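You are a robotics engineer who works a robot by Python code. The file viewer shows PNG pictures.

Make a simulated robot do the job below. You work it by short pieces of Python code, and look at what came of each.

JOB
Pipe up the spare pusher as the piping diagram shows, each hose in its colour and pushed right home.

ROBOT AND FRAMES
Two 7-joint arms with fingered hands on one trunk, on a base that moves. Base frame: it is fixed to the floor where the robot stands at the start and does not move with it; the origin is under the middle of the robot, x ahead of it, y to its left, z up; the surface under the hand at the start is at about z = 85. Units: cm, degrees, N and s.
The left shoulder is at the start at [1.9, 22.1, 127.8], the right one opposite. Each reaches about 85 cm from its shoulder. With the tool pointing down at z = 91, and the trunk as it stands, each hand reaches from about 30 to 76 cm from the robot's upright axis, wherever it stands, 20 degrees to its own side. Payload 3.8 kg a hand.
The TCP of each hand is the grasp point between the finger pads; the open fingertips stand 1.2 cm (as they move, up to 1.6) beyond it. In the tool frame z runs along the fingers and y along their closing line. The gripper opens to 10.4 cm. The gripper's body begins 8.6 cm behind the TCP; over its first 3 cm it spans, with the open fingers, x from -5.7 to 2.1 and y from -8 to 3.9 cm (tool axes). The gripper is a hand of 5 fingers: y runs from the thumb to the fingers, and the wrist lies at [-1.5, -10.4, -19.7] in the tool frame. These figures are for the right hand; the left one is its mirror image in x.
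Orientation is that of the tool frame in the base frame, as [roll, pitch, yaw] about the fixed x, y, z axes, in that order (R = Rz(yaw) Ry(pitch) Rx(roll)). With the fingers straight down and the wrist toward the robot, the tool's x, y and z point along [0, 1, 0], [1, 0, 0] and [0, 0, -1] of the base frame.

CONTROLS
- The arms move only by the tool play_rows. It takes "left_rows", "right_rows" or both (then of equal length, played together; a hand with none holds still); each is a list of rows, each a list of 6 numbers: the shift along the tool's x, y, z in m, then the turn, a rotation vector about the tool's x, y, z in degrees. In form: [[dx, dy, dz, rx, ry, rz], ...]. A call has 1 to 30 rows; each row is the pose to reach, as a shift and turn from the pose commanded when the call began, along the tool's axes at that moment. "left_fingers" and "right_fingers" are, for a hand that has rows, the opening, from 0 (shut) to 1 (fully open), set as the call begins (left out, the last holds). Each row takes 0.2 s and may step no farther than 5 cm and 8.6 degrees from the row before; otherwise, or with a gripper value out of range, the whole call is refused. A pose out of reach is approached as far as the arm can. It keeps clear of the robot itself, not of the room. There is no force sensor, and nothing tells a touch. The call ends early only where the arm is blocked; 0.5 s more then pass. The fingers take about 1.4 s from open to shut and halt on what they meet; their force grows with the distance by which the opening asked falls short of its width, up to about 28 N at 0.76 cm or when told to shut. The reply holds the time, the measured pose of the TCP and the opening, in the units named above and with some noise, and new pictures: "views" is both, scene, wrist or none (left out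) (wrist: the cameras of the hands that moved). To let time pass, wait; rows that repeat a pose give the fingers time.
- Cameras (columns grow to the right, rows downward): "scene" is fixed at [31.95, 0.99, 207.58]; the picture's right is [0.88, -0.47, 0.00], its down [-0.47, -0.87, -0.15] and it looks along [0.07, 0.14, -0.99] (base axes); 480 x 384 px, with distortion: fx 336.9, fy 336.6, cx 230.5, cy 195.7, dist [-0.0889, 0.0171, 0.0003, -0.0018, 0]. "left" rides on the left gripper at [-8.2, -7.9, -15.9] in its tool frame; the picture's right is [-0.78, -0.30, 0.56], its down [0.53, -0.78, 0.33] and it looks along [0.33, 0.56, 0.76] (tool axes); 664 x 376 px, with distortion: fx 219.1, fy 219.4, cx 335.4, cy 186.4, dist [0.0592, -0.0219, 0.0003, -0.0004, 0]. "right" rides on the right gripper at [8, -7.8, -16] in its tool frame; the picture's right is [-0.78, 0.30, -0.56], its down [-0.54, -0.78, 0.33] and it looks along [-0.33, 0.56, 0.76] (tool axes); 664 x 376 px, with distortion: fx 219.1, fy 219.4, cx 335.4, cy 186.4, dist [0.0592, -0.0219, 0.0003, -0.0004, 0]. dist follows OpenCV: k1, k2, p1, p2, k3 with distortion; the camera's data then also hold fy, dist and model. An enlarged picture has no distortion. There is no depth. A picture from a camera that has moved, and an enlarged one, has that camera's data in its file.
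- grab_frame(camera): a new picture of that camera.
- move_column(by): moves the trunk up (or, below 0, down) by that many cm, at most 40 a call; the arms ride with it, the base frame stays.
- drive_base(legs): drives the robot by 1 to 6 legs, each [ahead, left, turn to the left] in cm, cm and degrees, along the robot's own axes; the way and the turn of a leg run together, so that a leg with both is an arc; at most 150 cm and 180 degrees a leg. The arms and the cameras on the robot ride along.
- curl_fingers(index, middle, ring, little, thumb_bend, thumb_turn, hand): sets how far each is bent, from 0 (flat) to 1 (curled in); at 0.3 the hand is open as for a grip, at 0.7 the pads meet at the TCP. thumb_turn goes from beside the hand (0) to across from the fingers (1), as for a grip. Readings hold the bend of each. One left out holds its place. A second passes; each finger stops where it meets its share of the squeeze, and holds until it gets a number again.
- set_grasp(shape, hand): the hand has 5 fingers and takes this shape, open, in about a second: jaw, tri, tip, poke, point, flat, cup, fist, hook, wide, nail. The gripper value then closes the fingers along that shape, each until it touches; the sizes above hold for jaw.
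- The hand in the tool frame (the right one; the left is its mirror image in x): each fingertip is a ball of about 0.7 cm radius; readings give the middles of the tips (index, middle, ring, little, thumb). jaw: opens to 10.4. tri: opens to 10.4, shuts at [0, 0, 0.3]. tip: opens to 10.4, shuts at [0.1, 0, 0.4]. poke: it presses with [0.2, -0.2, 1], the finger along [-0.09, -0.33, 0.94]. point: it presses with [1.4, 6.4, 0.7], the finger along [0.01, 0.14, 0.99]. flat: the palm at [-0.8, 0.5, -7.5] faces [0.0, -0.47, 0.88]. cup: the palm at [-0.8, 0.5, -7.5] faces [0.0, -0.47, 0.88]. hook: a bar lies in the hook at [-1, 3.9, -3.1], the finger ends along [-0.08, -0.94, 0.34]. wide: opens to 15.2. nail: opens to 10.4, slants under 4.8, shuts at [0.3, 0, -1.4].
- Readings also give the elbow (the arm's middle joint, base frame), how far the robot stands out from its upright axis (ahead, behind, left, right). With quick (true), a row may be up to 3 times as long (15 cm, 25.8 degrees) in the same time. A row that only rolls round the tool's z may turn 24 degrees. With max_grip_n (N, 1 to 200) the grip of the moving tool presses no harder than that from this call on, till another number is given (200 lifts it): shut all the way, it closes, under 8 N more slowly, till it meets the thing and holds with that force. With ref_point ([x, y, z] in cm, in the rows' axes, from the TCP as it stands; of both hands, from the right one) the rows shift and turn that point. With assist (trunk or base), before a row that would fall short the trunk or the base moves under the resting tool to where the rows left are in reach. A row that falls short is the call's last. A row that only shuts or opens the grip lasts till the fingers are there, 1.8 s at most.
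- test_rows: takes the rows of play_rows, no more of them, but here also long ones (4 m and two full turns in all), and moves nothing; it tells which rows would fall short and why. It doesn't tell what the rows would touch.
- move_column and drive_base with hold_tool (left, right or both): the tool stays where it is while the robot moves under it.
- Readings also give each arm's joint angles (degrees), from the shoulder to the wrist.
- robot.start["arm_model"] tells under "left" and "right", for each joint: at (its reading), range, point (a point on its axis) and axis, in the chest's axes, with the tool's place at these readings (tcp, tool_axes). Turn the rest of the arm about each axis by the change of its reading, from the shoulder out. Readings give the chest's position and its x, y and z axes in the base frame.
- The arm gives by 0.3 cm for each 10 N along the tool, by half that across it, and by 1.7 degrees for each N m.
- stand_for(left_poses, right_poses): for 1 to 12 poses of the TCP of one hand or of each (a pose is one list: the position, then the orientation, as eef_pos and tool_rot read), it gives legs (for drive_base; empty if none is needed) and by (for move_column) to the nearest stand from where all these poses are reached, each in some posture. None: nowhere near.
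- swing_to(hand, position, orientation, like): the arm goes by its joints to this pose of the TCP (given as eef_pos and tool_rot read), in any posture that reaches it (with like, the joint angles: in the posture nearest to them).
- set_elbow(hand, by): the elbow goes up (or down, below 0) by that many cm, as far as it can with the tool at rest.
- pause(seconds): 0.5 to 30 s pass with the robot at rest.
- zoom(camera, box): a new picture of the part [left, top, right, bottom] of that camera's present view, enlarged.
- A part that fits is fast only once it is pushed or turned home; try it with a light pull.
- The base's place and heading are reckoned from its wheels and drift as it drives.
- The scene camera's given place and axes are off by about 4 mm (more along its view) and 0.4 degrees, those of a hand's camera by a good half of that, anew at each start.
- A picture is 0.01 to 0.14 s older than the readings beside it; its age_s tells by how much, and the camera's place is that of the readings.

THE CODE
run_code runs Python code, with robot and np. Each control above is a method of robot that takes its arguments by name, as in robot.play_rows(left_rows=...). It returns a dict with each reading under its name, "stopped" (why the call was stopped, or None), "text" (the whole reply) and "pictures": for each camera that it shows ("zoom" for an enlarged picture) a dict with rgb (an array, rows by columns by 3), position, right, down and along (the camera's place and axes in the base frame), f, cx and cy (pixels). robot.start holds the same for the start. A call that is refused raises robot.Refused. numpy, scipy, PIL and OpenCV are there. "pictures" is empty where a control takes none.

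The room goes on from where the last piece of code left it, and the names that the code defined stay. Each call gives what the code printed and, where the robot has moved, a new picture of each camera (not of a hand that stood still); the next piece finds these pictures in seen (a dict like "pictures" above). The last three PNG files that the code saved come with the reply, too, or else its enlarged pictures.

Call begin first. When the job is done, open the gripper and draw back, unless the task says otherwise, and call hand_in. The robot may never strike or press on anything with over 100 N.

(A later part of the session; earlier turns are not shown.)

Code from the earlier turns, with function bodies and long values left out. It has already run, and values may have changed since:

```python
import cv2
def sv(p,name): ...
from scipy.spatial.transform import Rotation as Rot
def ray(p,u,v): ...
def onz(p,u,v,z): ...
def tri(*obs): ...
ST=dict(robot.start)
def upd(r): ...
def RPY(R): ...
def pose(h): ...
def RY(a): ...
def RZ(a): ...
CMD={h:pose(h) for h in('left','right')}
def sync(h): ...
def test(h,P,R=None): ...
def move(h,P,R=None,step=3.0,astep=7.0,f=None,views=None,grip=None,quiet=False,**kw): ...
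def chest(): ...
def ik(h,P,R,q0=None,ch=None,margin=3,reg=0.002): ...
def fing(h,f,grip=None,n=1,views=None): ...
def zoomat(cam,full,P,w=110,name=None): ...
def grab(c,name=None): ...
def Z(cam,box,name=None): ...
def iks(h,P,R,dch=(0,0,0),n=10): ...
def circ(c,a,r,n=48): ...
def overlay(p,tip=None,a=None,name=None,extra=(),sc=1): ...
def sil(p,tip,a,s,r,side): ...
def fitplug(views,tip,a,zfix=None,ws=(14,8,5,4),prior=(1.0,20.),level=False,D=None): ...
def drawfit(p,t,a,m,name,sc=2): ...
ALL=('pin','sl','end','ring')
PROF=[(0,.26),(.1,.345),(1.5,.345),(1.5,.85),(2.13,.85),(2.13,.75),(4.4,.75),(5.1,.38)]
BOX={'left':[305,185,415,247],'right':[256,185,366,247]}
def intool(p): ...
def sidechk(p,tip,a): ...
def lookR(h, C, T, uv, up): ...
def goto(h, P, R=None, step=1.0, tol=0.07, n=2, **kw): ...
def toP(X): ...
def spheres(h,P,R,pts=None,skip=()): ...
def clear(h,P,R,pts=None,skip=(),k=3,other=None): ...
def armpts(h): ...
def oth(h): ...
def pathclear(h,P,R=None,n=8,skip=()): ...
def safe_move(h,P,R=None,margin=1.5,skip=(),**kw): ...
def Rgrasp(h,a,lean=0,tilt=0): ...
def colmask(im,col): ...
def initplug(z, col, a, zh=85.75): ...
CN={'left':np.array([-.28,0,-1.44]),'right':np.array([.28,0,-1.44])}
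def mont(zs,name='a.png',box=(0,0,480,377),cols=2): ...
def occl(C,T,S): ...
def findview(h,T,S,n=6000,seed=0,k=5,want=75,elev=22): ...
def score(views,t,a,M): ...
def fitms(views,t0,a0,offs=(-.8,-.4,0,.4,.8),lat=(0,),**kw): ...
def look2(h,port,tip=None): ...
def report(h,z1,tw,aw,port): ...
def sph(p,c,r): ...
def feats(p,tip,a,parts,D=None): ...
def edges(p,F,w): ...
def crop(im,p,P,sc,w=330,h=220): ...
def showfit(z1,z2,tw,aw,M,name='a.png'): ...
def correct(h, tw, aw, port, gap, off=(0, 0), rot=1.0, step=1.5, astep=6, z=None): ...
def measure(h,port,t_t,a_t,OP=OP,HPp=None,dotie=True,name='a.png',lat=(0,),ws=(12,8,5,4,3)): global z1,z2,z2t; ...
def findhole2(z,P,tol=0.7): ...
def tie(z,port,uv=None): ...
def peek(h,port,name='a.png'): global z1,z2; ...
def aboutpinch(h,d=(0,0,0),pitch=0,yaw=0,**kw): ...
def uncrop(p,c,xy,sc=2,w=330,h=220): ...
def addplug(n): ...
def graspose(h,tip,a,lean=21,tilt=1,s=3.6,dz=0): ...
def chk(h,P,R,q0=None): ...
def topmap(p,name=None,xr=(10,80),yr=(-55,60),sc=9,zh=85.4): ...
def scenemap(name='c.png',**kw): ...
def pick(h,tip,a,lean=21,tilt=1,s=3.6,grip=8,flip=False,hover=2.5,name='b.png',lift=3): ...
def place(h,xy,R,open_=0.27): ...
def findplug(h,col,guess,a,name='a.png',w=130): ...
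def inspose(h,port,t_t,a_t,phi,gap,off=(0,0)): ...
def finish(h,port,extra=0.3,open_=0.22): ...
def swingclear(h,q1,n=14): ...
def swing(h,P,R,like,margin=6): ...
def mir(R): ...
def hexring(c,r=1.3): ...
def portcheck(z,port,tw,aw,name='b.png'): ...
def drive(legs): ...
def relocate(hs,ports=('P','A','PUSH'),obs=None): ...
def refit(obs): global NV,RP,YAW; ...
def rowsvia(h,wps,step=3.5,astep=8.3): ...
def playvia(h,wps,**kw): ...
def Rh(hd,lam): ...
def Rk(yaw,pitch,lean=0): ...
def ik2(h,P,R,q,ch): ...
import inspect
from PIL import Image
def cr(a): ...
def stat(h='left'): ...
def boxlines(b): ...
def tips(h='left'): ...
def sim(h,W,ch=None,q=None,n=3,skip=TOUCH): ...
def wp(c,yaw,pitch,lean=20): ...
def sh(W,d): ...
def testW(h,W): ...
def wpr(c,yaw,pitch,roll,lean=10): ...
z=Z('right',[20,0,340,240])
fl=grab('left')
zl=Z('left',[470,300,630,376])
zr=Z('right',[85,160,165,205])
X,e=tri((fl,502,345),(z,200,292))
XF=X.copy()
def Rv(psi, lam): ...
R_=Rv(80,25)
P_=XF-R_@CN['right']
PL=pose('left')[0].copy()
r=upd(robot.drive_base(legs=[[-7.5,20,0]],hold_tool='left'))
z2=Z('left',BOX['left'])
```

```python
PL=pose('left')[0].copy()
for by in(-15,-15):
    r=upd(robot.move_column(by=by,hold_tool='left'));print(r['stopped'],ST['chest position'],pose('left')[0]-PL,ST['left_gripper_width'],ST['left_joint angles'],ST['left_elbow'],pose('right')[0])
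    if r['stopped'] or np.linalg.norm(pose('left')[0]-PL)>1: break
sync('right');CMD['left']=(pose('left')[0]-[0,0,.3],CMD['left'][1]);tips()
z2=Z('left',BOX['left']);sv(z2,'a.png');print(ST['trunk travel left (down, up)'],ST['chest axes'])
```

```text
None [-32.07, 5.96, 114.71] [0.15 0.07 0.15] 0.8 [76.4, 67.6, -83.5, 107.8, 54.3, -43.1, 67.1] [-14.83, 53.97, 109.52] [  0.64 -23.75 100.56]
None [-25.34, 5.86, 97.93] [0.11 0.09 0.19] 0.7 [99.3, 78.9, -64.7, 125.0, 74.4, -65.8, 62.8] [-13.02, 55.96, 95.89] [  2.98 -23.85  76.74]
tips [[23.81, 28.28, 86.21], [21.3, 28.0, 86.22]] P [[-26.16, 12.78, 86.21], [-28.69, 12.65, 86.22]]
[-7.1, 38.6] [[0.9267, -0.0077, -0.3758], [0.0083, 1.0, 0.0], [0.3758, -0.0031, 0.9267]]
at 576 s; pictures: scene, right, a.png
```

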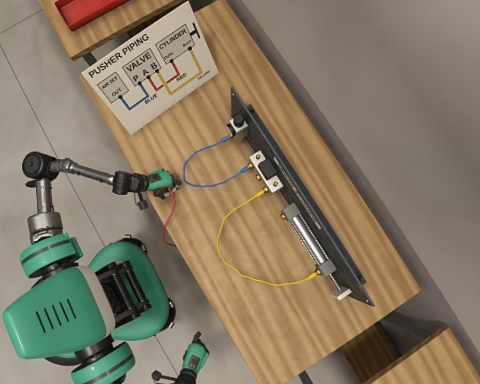

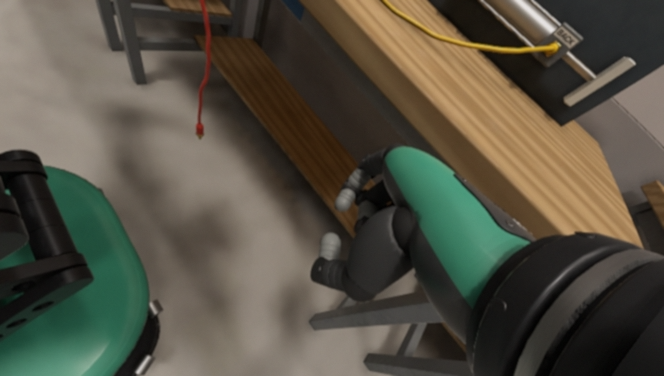

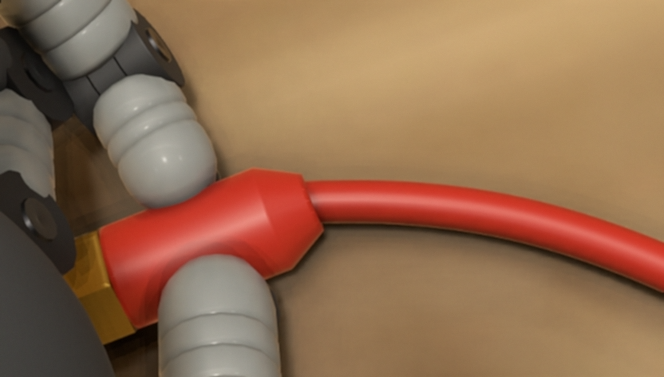

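```python
move('left',CMD['left'][0]+[0,0,-.6],step=.3);tips()
fl=grab('left');fr=grab('right')
zl=zoomat('left',fl,XF+[0,-1,0],w=110);zr=zoomat('right',fr,XF+[0,-1,0],w=110);mont([zl,zr],'a.png',box=(0,0,664,377))
print(ST['right_joint angles'],pose('right'))
for psi in(50,65,80):
  for lam in(15,30):
    R_=Rv(psi,lam);P_=XF+[0,-1,0]-R_@CN['right']
    q,e,pts=ik('right',P_,R_);print(psi,lam,q.round(),round(e,2),end=' | ')
    testW('right',[(P_-15*R_[:,2]+[0,0,3],R_),(P_,R_)])
```

```text
left at [22.78 27.84 84.58] err [ 0.03 -0.2   0.61] rot err [ 0.15 -0.36  0.24] w 0.84 J [ 99.  79. -65. 125.  74. -65.  63.]
tips [[23.74, 28.15, 86.11], [21.41, 27.81, 86.12]] P [[-26.25, 12.66, 86.11], [-28.59, 12.46, 86.12]]
[39.1, 146.6, -50.2, 143.9, -156.6, -25.6, -100.5] (array([  3.01, -23.81,  76.59]), array([[-0.55,  0.84, -0.  ],
       [ 0.82,  0.53,  0.2 ],
       [ 0.17,  0.11, -0.98]]))
50 15 [  21.   20.  -70.   85.  -86.  -54. -169.] 0.01 | 3 right hand would fall short: row 1, 2, 3 (row 1: joint 2, 4 at its end (1 is at the shoulder); short by 15.7 cm and 44.0 degrees; no clear posture reaches the last pose from here; it does with the base 0.0 cm ahead and 20.0 to the left; it does with the tool turned by [5.0, 6.0, 29.0] degrees about the base axes; with assist the robot looks for a place from which the rows are in reach)
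50 30 [ -16.  -20.  -18.   95. -147.   -7. -169.] 0.48 | 3 right hand would fall short: row 1, 2, 3 (row 1: joint 2, 4 at its end (1 is at the shoulder); short by 15.2 cm and 42.0 degrees; no clear posture reaches the last pose from here; it does with the base 0.0 cm ahead and 10.0 to the left; it does with the tool turned by [5.0, 6.0, 13.0] degrees about the base axes; with assist the robot looks for a place from which the rows are in reach)
65 15 [   7.   17.  -47.   89. -116.  -23. -155.] 0.0 | 3 right hand would fall short: row 1 (row 1: joint 4 at its end (1 is at the shoulder); short by 14.4 cm and 38.0 degrees; no clear posture reaches the last pose from here; it does with the base 0.0 cm ahead and 10.0 to the left; it does with the tool turned by [2.0, 4.0, 14.0] degrees about the base axes; with assist the robot looks for a place from which the rows are in reach)
65 30 [ -10.   -7.  -21.   98. -161.    5. -147.] 0.0 | 3 right hand would fall short: row 1, 2, 3 (row 1: joint 2, 4 at its end (1 is at the shoulder); short by 14.3 cm and 35.0 degrees; the last pose is in reach with the trunk moved by -5.0 cm; with assist the robot looks for a place from which the rows are in reach)
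80 15 [  14.   24.  -49.   88. -146.  -14. -121.] 0.0 | 3 every row is in reach
80 30 [   3.   15.  -34.   98. -161.    8. -128.] 0.0 | 3 right hand would fall short: row 1, 3 (row 1: joint 4 at its end (1 is at the shoulder); short by 13.4 cm and 29.0 degrees; another posture of the arm reaches the last pose; with assist the robot looks for a place from which the rows are in reach)
at 578 s; pictures: scene, a.png
```

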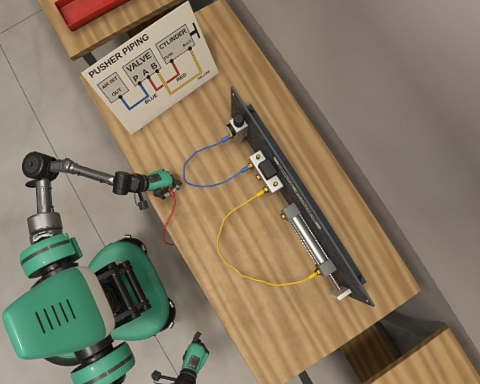

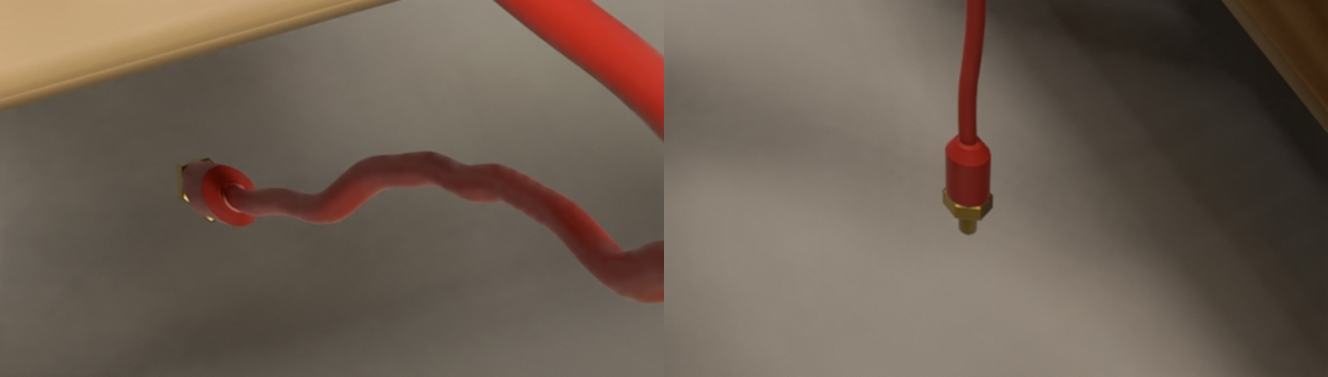

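```python
X,e=tri((zl,208,191),(zr,968-664,176));print(X,e)
XF=X
RV=Rv(82,15);PV=XF-RV@CN['right']
Wp=[(PV-13*RV[:,2]+[0,0,1.5],RV)]
rows=rowsvia('right',Wp,step=3,astep=7);t=robot.test_rows(right_rows=rows)['text'];print(len(rows),t[:300])
if t.startswith('every'):
    playvia('right',Wp,step=3,astep=7);print(ST['right_elbow'],ST['left_gripper_width'])
    fing('right',0.36,grip=200);upd(robot.curl_fingers(hand='right',middle=1.0,ring=1.0,little=1.0))
    print(ST['left_gripper_width'],ST['left_fingertips'])
```

```text
[ 9.65 13.18 47.23] [0.06 0.06]
13 every row is in reach
right fingertips at the last pose, as now bent (base frame): [[9.6, 0.6, 52.0], [6.5, -3.5, 52.0], [6.1, -4.4, 50.6], [6.1, -5.1, 49.6], [5.9, 1.0, 52.1]]
right [-0.23 -0.01  0.1 ] [  42.   53.  -87.  100. -105.  -34. -135.]
[-15.08, -37.79, 77.43] 0.85
right w 3.67 bend [0.66, 0.93, 0.95, 0.97, 0.45, 1.0] tips [[0.13, 2.57, -1.29], [-0.85, -0.38, -4.73], [-2.5, -0.65, -5.5], [-3.61, -0.85, -6.32], [0.2, -2.66, -1.47]]
0.85 [[-0.48, 1.08, -1.46], [0.91, -0.31, -6.0], [2.49, -0.42, -6.57], [3.72, -0.49, -7.15], [-0.35, -1.47, -1.55]]
at 583 s; pictures: scene, right
```

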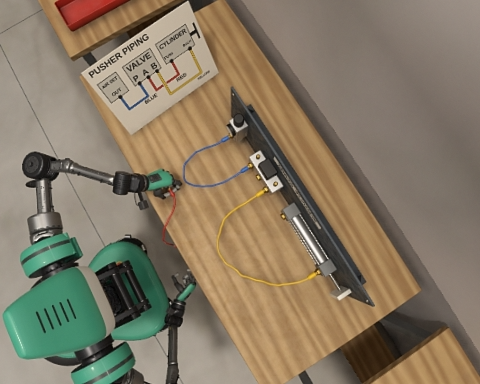

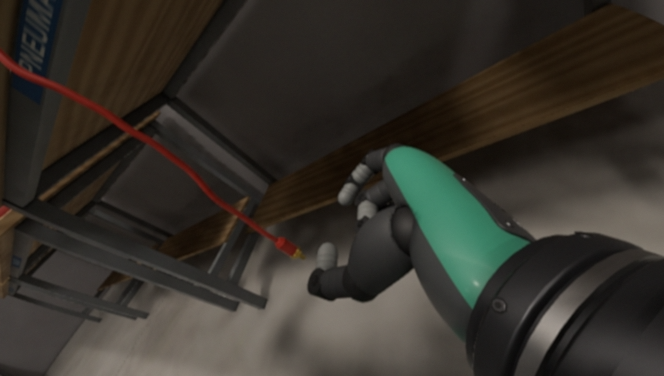

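```python
def blob(z,col='red',k=21):
    m=colmask(z['rgb'],col).astype(np.uint8);d=cv2.distanceTransform(m,cv2.DIST_L2,5);mx=d.max();ys,xs=np.nonzero(d>mx*.88);return np.array([xs.mean(),ys.mean()]),mx
fr=grab('right');zs=[]
for i in range(5):
    upd(robot.pause(seconds=0.5))
    zr=zoomat('right',fr,XF,w=110);zs.append(zr);print(ST['time'],blob(zr))
fl=grab('left');zl=zoomat('left',fl,XF,w=110)
mont([zl,zs[0],zs[2],zr],'a.png',box=(0,0,664,377))
```

```text
583.8 (array([315.93, 177.62]), np.float32(36.150394))
584.3 (array([315.58, 177.34]), np.float32(36.150394))
584.8 (array([316.17, 177.94]), np.float32(36.150394))
585.4 (array([315.82, 177.76]), np.float32(36.150394))
585.9 (array([315.13, 177.29]), np.float32(36.356594))
at 586 s; pictures: scene, a.png
```

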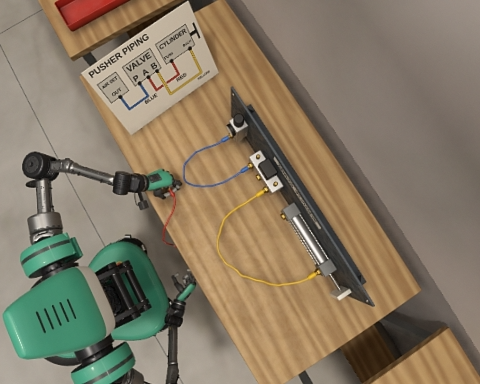

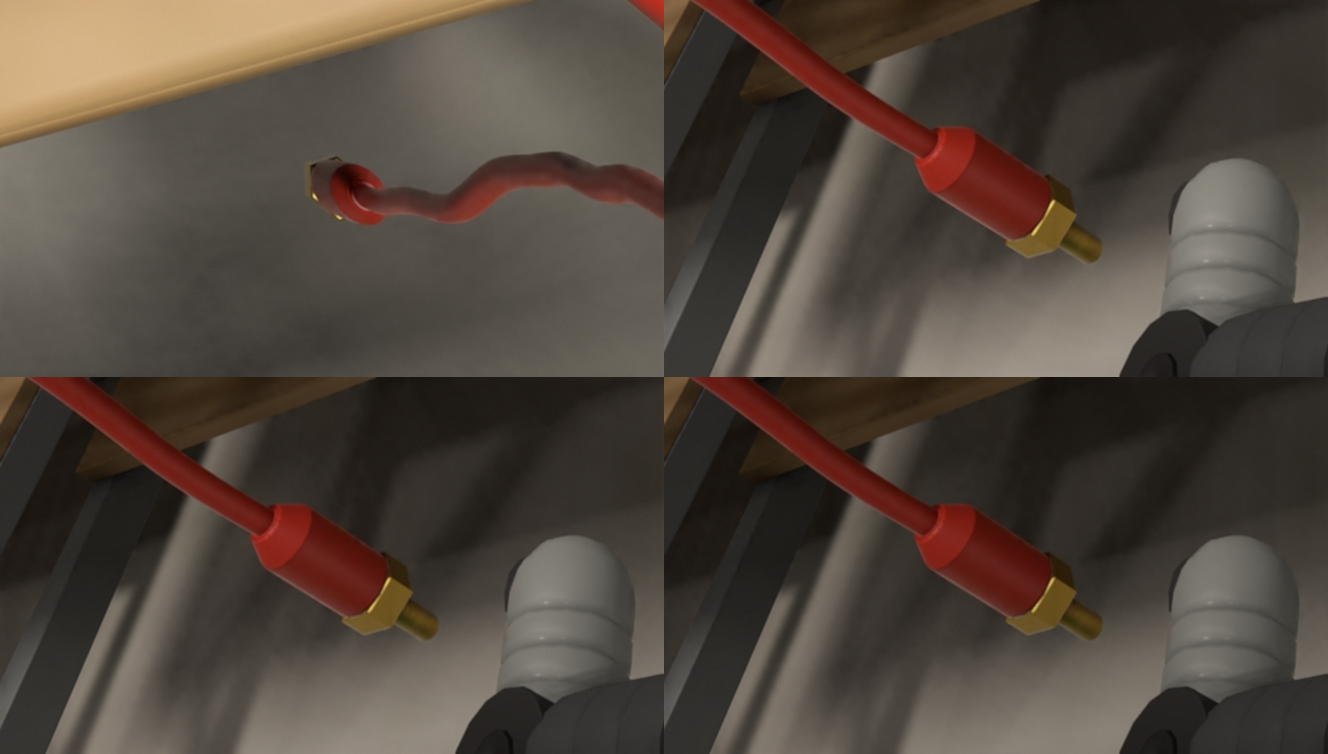

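```python
Xc,e=tri((zl,358,194),(zr,268,143));Xs,e2=tri((zl,336,190),(zr,325,183));print(Xc,e,Xs,e2)
af=(Xs-Xc)/np.linalg.norm(Xs-Xc);tf=Xc+5.1*af;print(tf,af)
tf,af,M=fitms([(zr,ALL)],tf,af,offs=(0,),ws=(14,8,5,4),prior=(.5,8));print('single view',tf,af)
zr1=zr
G=tf-3.3*af;PV=G-RV@CN['right']
print(test('right',PV-3.5*RV[:,2],RV)[:100])
move('right',PV-3.5*RV[:,2],RV,step=1.8)
zr2=zoomat('right',grab('right'),G,w=130)
tf,af,M=fitms([(zr1,ALL),(zr2,ALL)],tf,af,offs=(-.4,0,.4),ws=(20,14,8,5,4),prior=(1,10));print('two views',tf,af)
drawfit(zr2,tf,af,M[1],'a.png',sc=1)
p,R=pose('right');print('sleeve in tool',R.T@(tf-3.3*af-p),R.T@af)
```

```text
[ 9.73 13.08 49.3 ] [0.02 0.02] [ 9.74 13.22 47.53] [0.01 0.01]
[ 9.77 13.49 44.22] [ 0.01  0.08 -1.  ]
fit tip [10.26 14.31 43.3 ] a [-0.04 -0.07 -1.  ] score 39 of 50
single view [10.26 14.31 43.3 ] [-0.04 -0.07 -1.  ]
every row is in reach
right fingertips at the last pose, as now bent (base frame): [[12.4, 11.0, 47.
right at [10.08 12.37 46.73] err [-0.03 -0.13 -0.12] rot err [0.17 0.42 0.14] w 3.76 J [  41.   31.  -85.   82. -103.  -32. -140.]
fit tip [10.02 13.86 43.28] a [-0.04 -0.06 -1.  ] score 50 of 100
two views [10.02 13.86 43.28] [-0.04 -0.06 -1.  ]
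sleeve in tool [ 0.28 -0.15  1.68] [-0.98 -0.03  0.19]
at 588 s; pictures: scene, right, a.png
```

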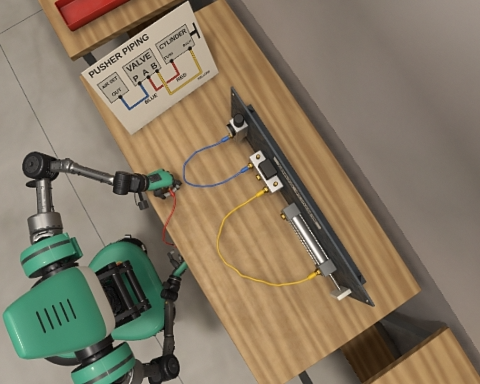

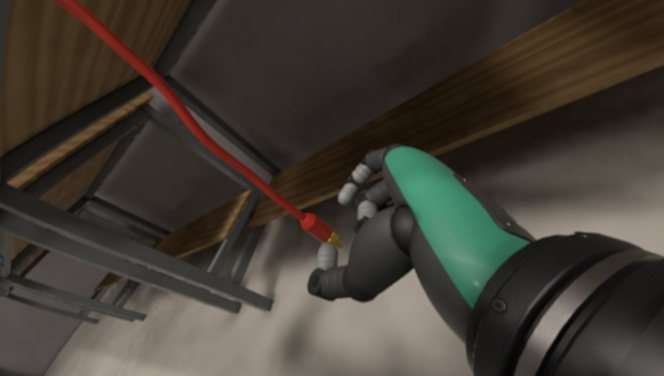

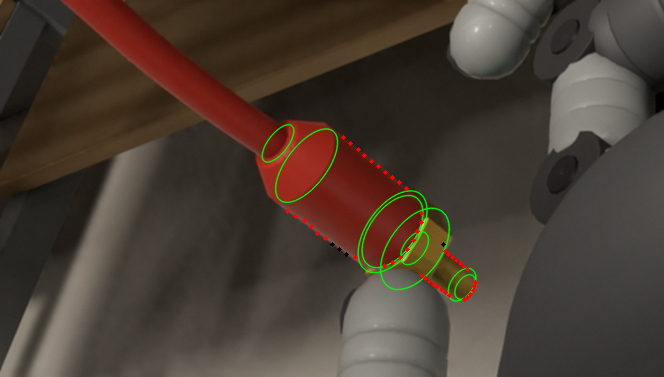

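```python
print(tri((zr1,268,143),(zr2,272,143)),tri((zr1,428,250),(zr2,464,288)),tri((zl,358,194),(zr2,272,143)))
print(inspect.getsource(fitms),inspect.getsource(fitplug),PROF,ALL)
mont([zr1,zr2],'a.png',box=(0,0,664,377))
```

```text
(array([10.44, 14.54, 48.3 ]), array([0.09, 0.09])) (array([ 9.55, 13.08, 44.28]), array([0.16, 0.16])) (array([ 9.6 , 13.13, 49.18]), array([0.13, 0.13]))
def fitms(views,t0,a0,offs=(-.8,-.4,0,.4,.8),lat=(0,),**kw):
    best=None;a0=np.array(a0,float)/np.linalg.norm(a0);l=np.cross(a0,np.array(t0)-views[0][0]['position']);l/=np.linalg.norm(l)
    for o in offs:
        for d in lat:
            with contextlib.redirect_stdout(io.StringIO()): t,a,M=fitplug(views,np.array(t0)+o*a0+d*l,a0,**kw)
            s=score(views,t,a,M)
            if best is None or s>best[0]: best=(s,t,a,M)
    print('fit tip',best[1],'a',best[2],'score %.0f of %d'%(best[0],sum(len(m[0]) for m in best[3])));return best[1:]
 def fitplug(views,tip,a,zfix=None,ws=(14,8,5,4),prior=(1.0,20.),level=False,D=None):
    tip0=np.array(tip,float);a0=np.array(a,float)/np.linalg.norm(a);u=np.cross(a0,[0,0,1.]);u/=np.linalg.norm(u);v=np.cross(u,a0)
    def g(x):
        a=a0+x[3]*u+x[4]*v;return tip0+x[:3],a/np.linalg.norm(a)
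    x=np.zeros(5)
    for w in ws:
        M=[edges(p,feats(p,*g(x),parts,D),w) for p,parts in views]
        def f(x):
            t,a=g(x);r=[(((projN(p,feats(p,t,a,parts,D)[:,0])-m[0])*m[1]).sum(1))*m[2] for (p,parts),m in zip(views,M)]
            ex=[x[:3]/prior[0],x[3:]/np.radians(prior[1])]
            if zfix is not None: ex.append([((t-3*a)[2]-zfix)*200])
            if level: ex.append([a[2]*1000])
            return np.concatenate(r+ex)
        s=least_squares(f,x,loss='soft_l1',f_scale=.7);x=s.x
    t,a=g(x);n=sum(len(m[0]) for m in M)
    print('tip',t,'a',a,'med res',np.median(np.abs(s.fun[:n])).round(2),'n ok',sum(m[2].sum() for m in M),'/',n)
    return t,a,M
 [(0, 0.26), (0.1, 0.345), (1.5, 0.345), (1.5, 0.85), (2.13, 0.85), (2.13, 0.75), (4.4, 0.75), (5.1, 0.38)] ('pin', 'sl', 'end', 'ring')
at 588 s; pictures: a.png
```

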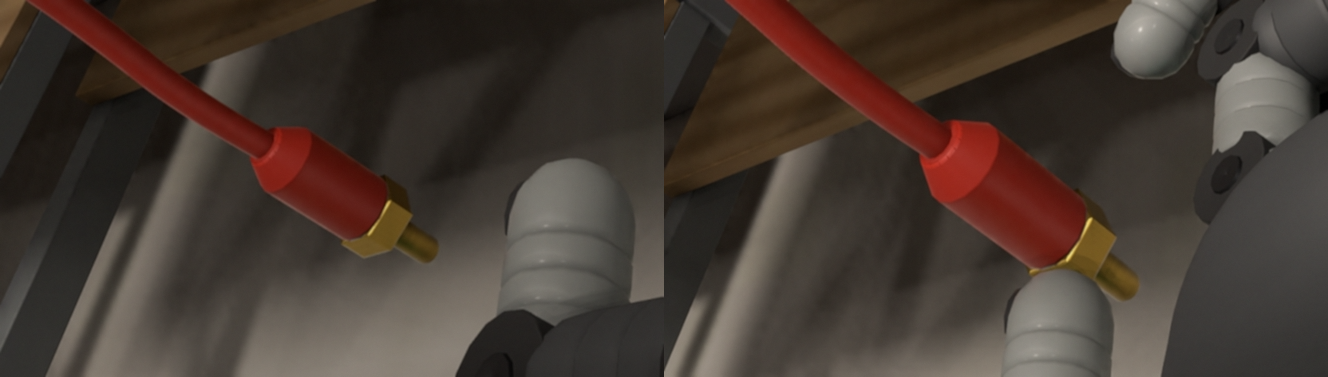

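```python
Xc=np.array([9.62,13.13,49.2]);af=np.array([0,0.04,-1]);af/=np.linalg.norm(af)
o,d=ray(zr2,464,288);tt=o+d*((Xc+5.1*af-o)@d);af=(tt-Xc)/np.linalg.norm(tt-Xc);print(tt,af,np.linalg.norm(tt-Xc))
t2,a2,M=fitms([(zr2,ALL),(zl,('sl',))],tt,af,offs=(0,),ws=(8,5,4),prior=(.3,5))
Image.fromarray(np.hstack([overlay(zr2,tt,af),overlay(zr2,t2,a2)])).save('a.png')
p,R=pose('right');print('sleeve in tool',R.T@(tt-3.3*af-p),R.T@(t2-3.3*a2-p),R.T@af)
```

```text
[ 9.55 13.24 43.98] [-0.01  0.02 -1.  ] 5.221794285075733
fit tip [ 9.62 13.32 43.91] a [-0.02 -0.04 -1.  ] score 41 of 70
sleeve in tool [ 0.71 -0.6   0.56] [ 0.71 -0.53  0.86] [-0.96 -0.01  0.28]
at 588 s; pictures: a.png
```

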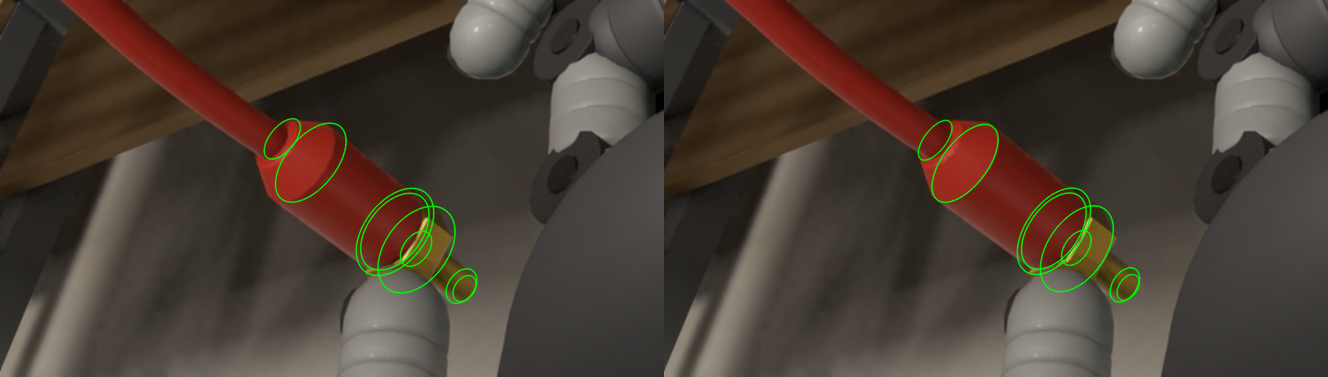

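```python
tf,af=t2,a2;G=tf-3.3*af;PV=G-RV@(CN['right']+[0,0,-.1])
goto('right',PV,RV,step=.8)
zr3=zoomat('right',grab('right'),G,w=130);zl3=zoomat('left',grab('left'),G,w=110)
T=tips('right')
def balls(z,T): return [sph(z,t,.7) for t in T]
Image.fromarray(np.hstack([overlay(zr3,tf,af,extra=balls(zr3,T)),overlay(zl3,tf,af,extra=balls(zl3,T))])).save('a.png')
```

```text
right at [ 9.8  14.87 46.5 ] err [-0.09  0.02 -0.03] cmd off [ 0.02 -0.02  0.11]
tips [[12.18, 13.31, 46.94], [6.98, 13.88, 47.09]] P [[-38.7, -1.44, 46.94], [-43.85, -0.56, 47.09]]
at 590 s; pictures: scene, right, a.png
```

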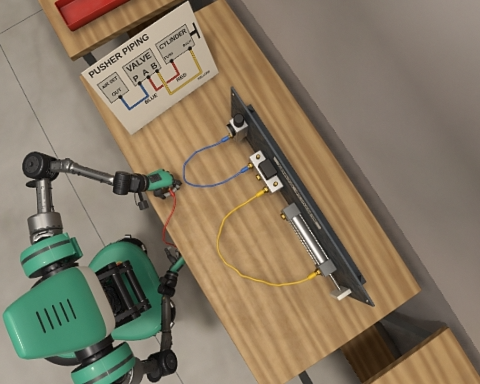

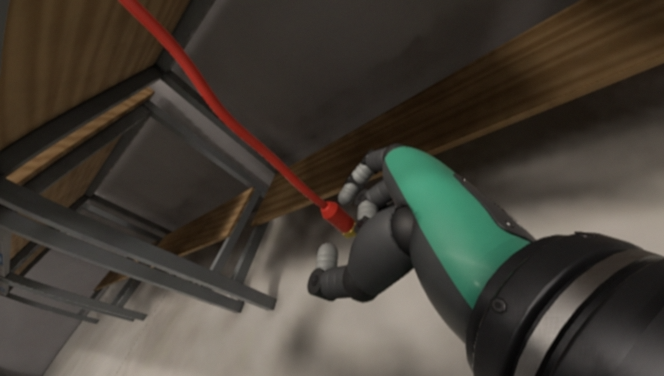

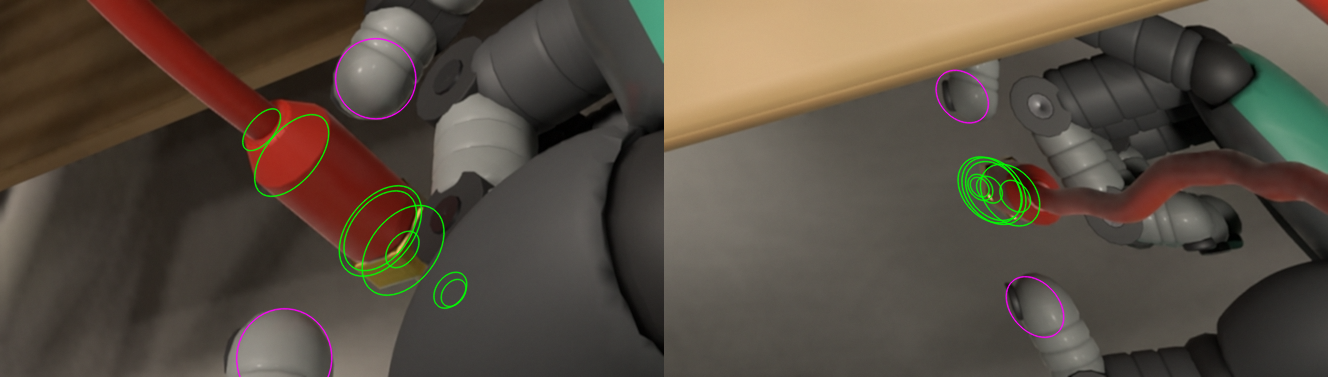

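```python
move('right',CMD['right'][0]-0.15*RV[:,2],RV,step=.3,quiet=True)
fing('right',0.0,grip=18,n=5)
zr3=Z('right',BOX['right']);zl3=zoomat('left',grab('left'),G,w=110);T=tips('right')
Image.fromarray(np.hstack([overlay(zr3),overlay(zl3)])).save('a.png');print(ST['left_gripper_width'])
```

```text
right w 0.66 bend [0.75, 1.0, 1.0, 1.0, 0.5, 1.0] tips [[0.39, 0.93, -1.43], [-0.75, -0.37, -5.79], [-2.48, -0.65, -6.52], [-3.61, -0.56, -7.02], [0.27, -1.27, -1.57]]
tips [[10.54, 13.28, 47.34], [8.34, 13.42, 47.27]] P [[-40.34, -1.37, 47.34], [-42.53, -1.1, 47.27]]
0.77
at 593 s; pictures: scene, right, a.png
```

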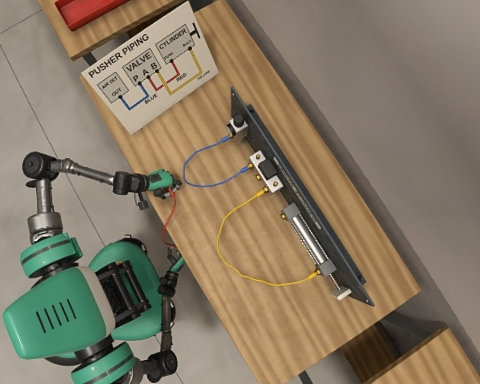

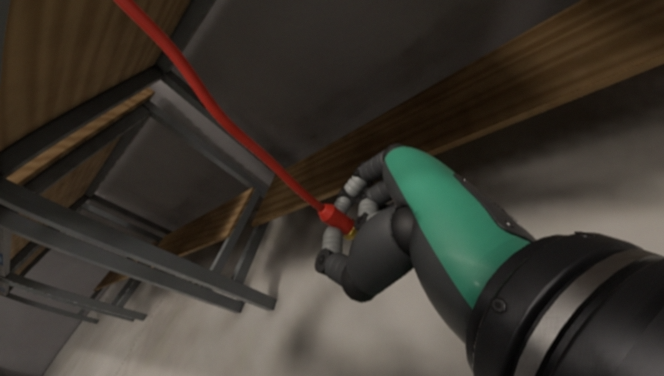

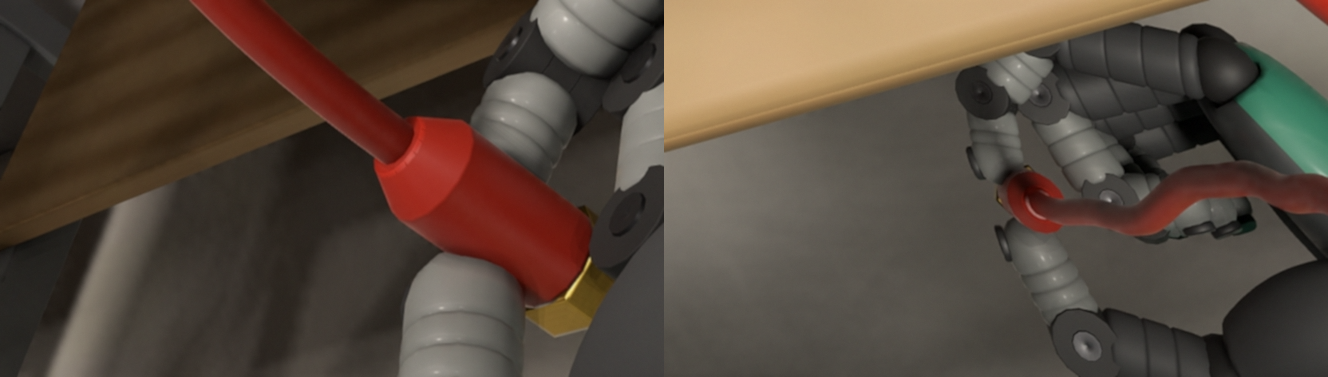

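```python
fing('right',0.3,grip=200);upd(robot.curl_fingers(hand='right',middle=1.0,ring=1.0,little=1.0))
move('right',CMD['right'][0]-0.4*RV[:,2],RV,step=.4,quiet=True)
upd(robot.pause(seconds=5))
za=Z('right',BOX['right']);zb=zoomat('left',grab('left'),G,w=110)
fing('right',0.0,grip=18,n=5)
zr3=Z('right',BOX['right']);zl3=zoomat('left',grab('left'),G,w=110);T=tips('right')
mont([za,zb,zr3,zl3],'a.png',box=(0,0,664,377));print(ST['left_gripper_width'])
```

```text
right w 3.2 bend [0.7, 0.93, 0.96, 0.98, 0.5, 1.0] tips [[0.16, 2.28, -1.41], [-0.91, -0.38, -4.86], [-2.51, -0.72, -5.72], [-3.6, -0.79, -6.34], [0.27, -2.42, -1.55]]
right w 0.76 bend [0.74, 1.0, 1.0, 1.0, 0.5, 1.0] tips [[0.32, 1.03, -1.22], [-0.88, -0.24, -5.63], [-2.52, -0.56, -6.54], [-3.63, -0.6, -7.07], [0.39, -1.3, -1.63]]
tips [[10.63, 13.09, 47.34], [8.27, 13.04, 47.53]] P [[-40.26, -1.57, 47.34], [-42.61, -1.48, 47.53]]
0.82
at 604 s; pictures: scene, right, a.png
```

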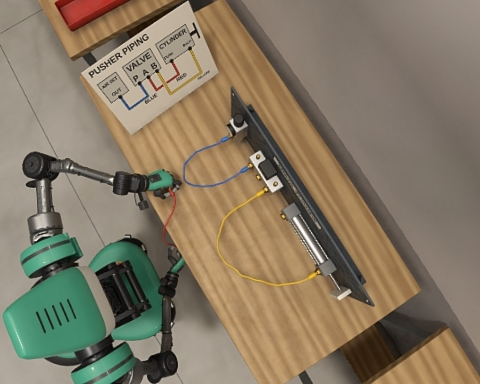

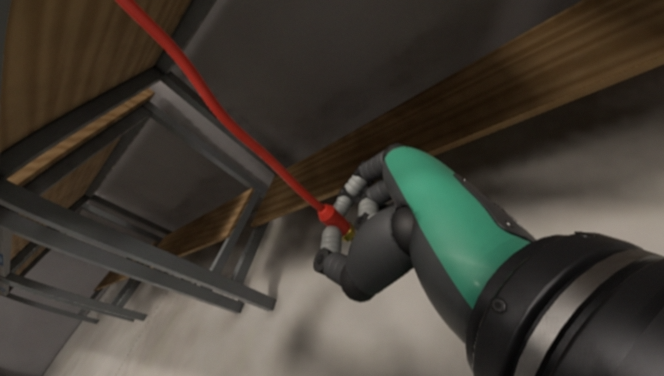

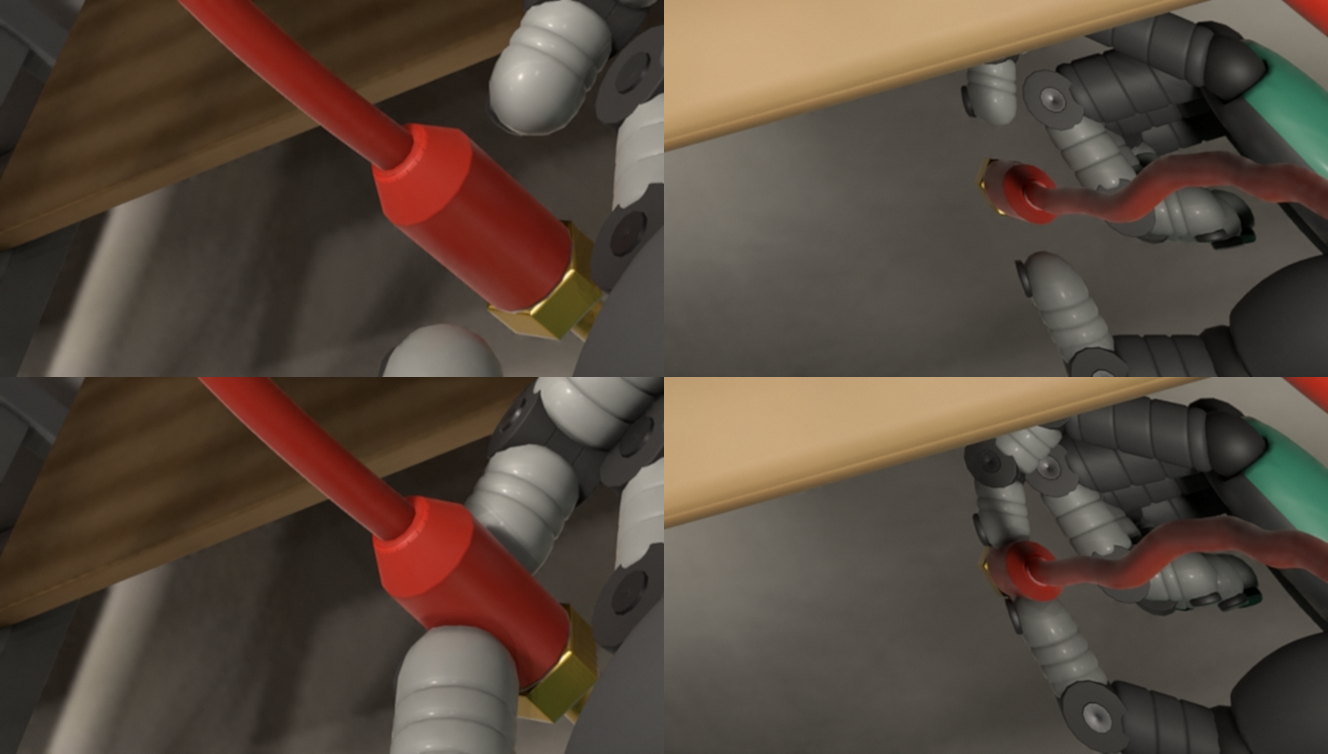

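```python
RF=Rgrasp('right',[0,1,0],-10,0)
w=Rot.from_matrix(RF@RV.T).as_rotvec()
def wr(c,t):
    R=Rot.from_rotvec(w*t).as_matrix()@RV;return (np.array(c,float)-R@CN['right'],R)
WR=[wr((8,3,55),.1),wr((6,-8,66),.35),wr((5,-15,80),.65),wr((7,-17,93),.9),wr((16,-20,96),1),wr((23,-22,92),1)]
t=robot.test_rows(right_rows=rowsvia('right',WR,step=60,astep=60))['text'];print(t[:500])
if t.startswith('every'):
    playvia('right',WR[:4],step=2.6);print(ST['right_gripper_width'],ST['left_gripper_width'],ST['right_elbow'])
```

```text
right hand would fall short: row 3, 4, 5, 6 (row 3: joint 4 at its end (1 is at the shoulder); short by 15.3 cm and 25.0 degrees; another posture of the arm reaches the last pose; with assist the robot looks for a place from which the rows are in reach)
right fingertips at the last pose, as now bent (base frame): [[24.2, -22.0, 91.7], [22.9, -22.4, 96.3], [22.6, -23.8, 97.3], [22.6, -24.8, 98.0], [21.9, -21.8, 92.0]]
at 604 s; pictures: scene
```

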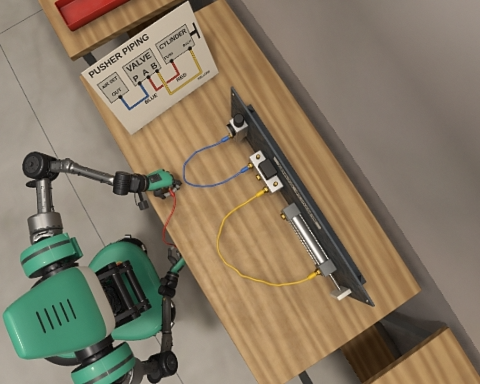

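```python
def tryvia(h,W,**kw):
    t=robot.test_rows(**{h+'_rows':rowsvia(h,W,step=60,astep=60)})['text']
    if not t.startswith('every'): print(t.split('\n')[0][:400]);return False
    playvia(h,W,**kw);return True
def col(by):
    pl,pr=pose('left')[0],pose('right')[0]
    r=upd(robot.move_column(by=by,hold_tool='both'));print('col',r['stopped'],ST['chest position'],pose('left')[0]-pl,pose('right')[0]-pr,ST['left_gripper_width'],ST['right_gripper_width'])
    sync('right');CMD['left']=(pose('left')[0]-[0,0,.5],CMD['left'][1])
if tryvia('right',[wr((8,3,55),.1),wr((7,-5,64),.3)],step=2.5):
    col(16)
    if tryvia('right',[wr((6,-13,78),.55)],step=2.5):
        col(12)
print(ST['time'],ST['right_joint angles']);tips('left')
```

```text
right [-0.17 -0.07 -0.06] [ -18.   37.   -3.  139. -138.   33. -138.]
col None [-32.42, 5.89, 115.73] [ 0.02 -0.01 -0.01] [-0.08 -0.16 -0.08] 0.82 0.76
right [0.02 0.14 0.13] [ -18.   44.   -5.  128. -144.   44. -138.]
col None [-35.32, 5.96, 127.94] [ 0.02 -0.01 -0.02] [ 0.05  0.06 -0.06] 0.8 0.79
614.9 [-12.1, 37.1, -19.4, 101.8, -143.5, 29.1, -149.0]
tips [[24.0, 28.07, 85.97], [21.53, 28.06, 86.06]] P [[-26.0, 12.56, 85.97], [-28.46, 12.7, 86.06]]
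at 615 s; pictures: scene, right
```

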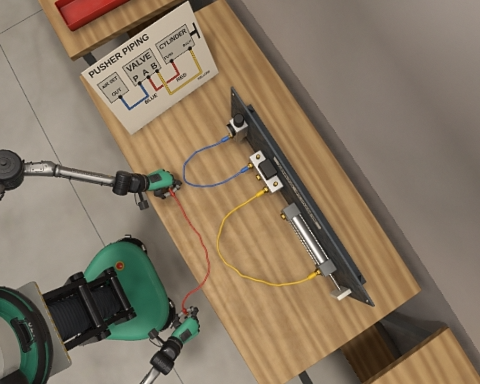

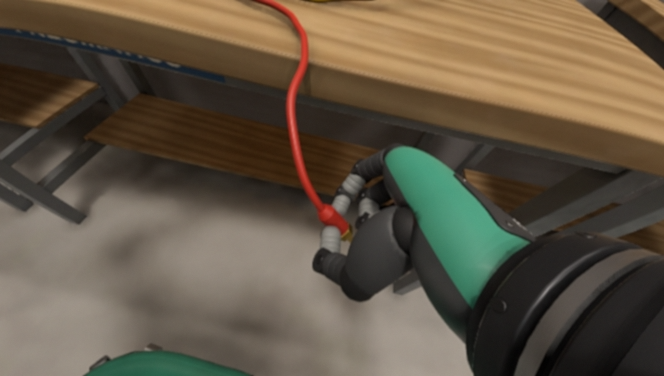

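```python
if tryvia('right',[wr((6,-16,92),.85),wr((15,-20,94),1),wr((23.5,-22.5,90),1)],step=2.5):
    print(ST['right_gripper_width'],ST['left_gripper_width'],ST['right_joint angles'])
    sv(Z('right',BOX['right']),'a.png');sv(grab('left'),'b.png')
```

```text
right [-0.08  0.12  0.15] [  38.   44.  -47.   88. -154.   61. -146.]
0.79 0.82 [38.0, 44.0, -46.8, 87.7, -153.5, 61.3, -146.5]
at 618 s; pictures: scene, right, a.png, b.png
```

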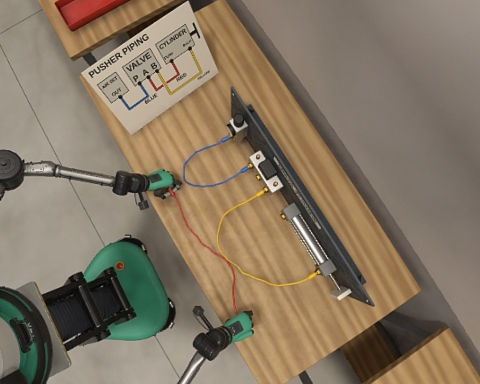

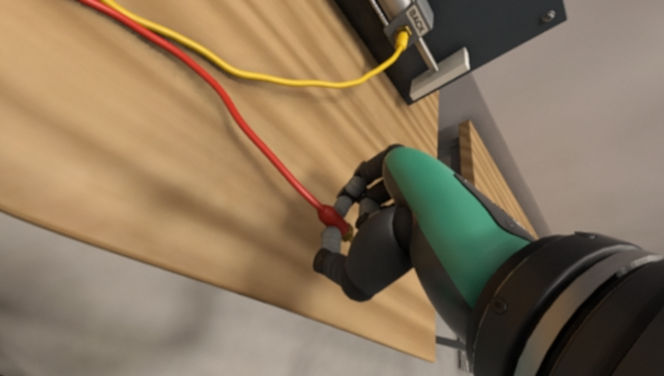

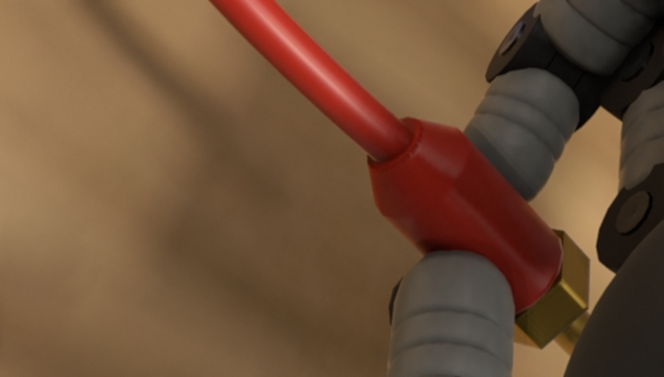

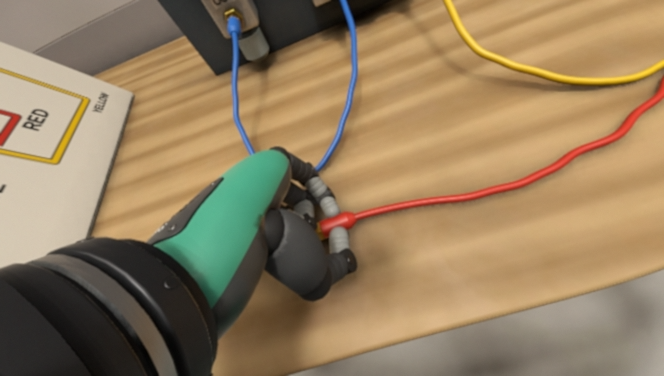

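```python
P_,R_=wr((24,-23.8,85.9),1);print(clear('right',P_,R_,k=4))
move('right',P_,R_,step=.8);tips('right')
fing('right',0.3,grip=200);upd(robot.curl_fingers(hand='right',middle=1.0,ring=1.0,little=1.0))
move('right',CMD['right'][0]+[0,0,6],step=1.5)
print(ST['left_gripper_width']);sv(grab('left'),'b.png');scenemap('c.png')
```

```text
[(0.0, 'idxD', 'table'), (17.8, 'idxP', 'plugBACK'), (23.1, 'idxP', 'fBACK'), (23.4, 'idxP', 'rod')]
right at [ 23.87 -24.18  84.55] err [-0.13  0.15  0.02] rot err [ 0.1  -0.3   0.15] w 0.79 J [  39.   44.  -52.   81. -154.   54. -145.]
tips [[24.9, -23.67, 85.86], [22.57, -23.58, 86.01]] P [[-28.27, -39.13, 85.86], [-30.59, -38.91, 86.01]]
right w 3.17 bend [0.7, 0.93, 0.96, 0.97, 0.5, 1.0] tips [[0.15, 2.34, -1.47], [-0.88, -0.36, -4.72], [-2.53, -0.62, -5.68], [-3.63, -0.87, -6.27], [0.19, -2.44, -1.47]]
right at [ 23.86 -24.33  90.55] err [-0.14 -0.    0.02] rot err [ 0.1  -0.3   0.05] w 3.17 J [  43.   48.  -51.   88. -149.   61. -146.]
0.82
at 624 s; pictures: scene, right, b.png, c.png
```

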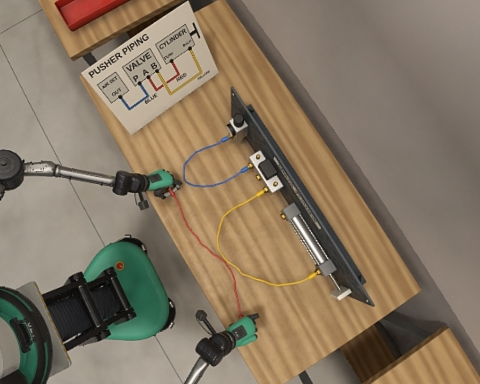

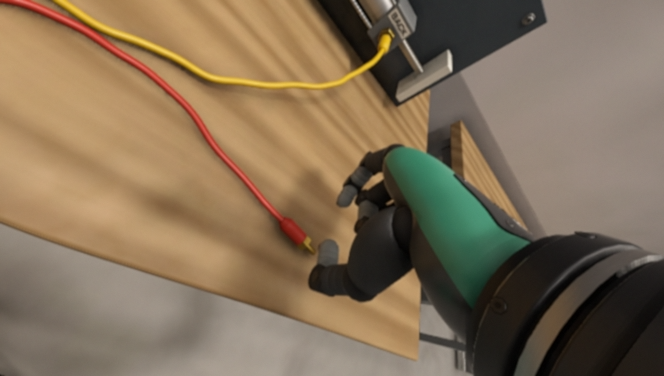

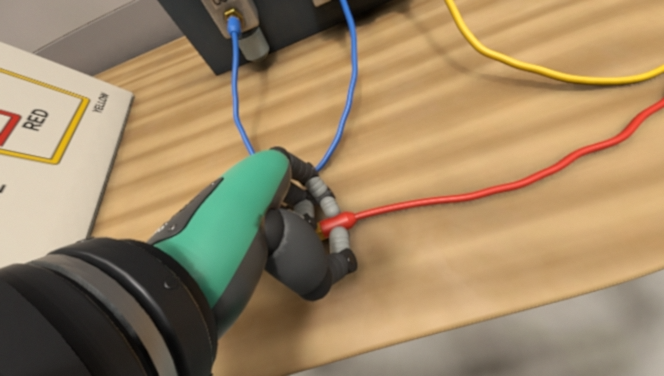

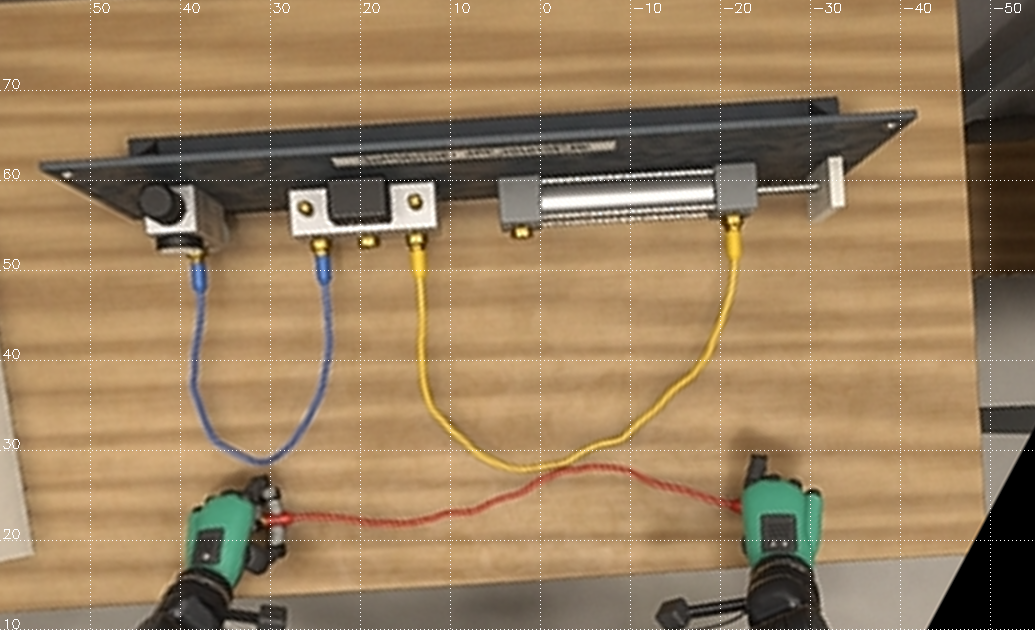

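```python
move('left',CMD['left'][0]+[0,0,.35],step=.35,quiet=True)
fing('left',0.28,grip=200);upd(robot.curl_fingers(hand='left',middle=1.0,ring=1.0,little=1.0))
sync('left');move('left',CMD['left'][0]+[-.5,0,7],step=1.5)
tr,ar=findplug('left','red',[22.6,29],[0,1,0],name='b.png');scenemap('c.png')
```

```text
left w 3.05 bend [0.71, 0.94, 0.96, 0.97, 0.5, 1.0] tips [[-0.13, 2.22, -1.38], [0.89, -0.38, -4.88], [2.55, -0.6, -5.74], [3.67, -0.82, -6.28], [-0.21, -2.26, -1.58]]
left at [22.46 28.07 91.46] err [ 0.15 -0.03  0.06] rot err [ 0.1   0.01 -0.  ] w 2.94 J [ 67.  59. -88.  95.  51. -34.  68.]
plug tip [22.41 31.47 85.75] a [-0.08  1.   -0.  ] heading 95 score 25
at 628 s; pictures: scene, left, b.png, c.png
```

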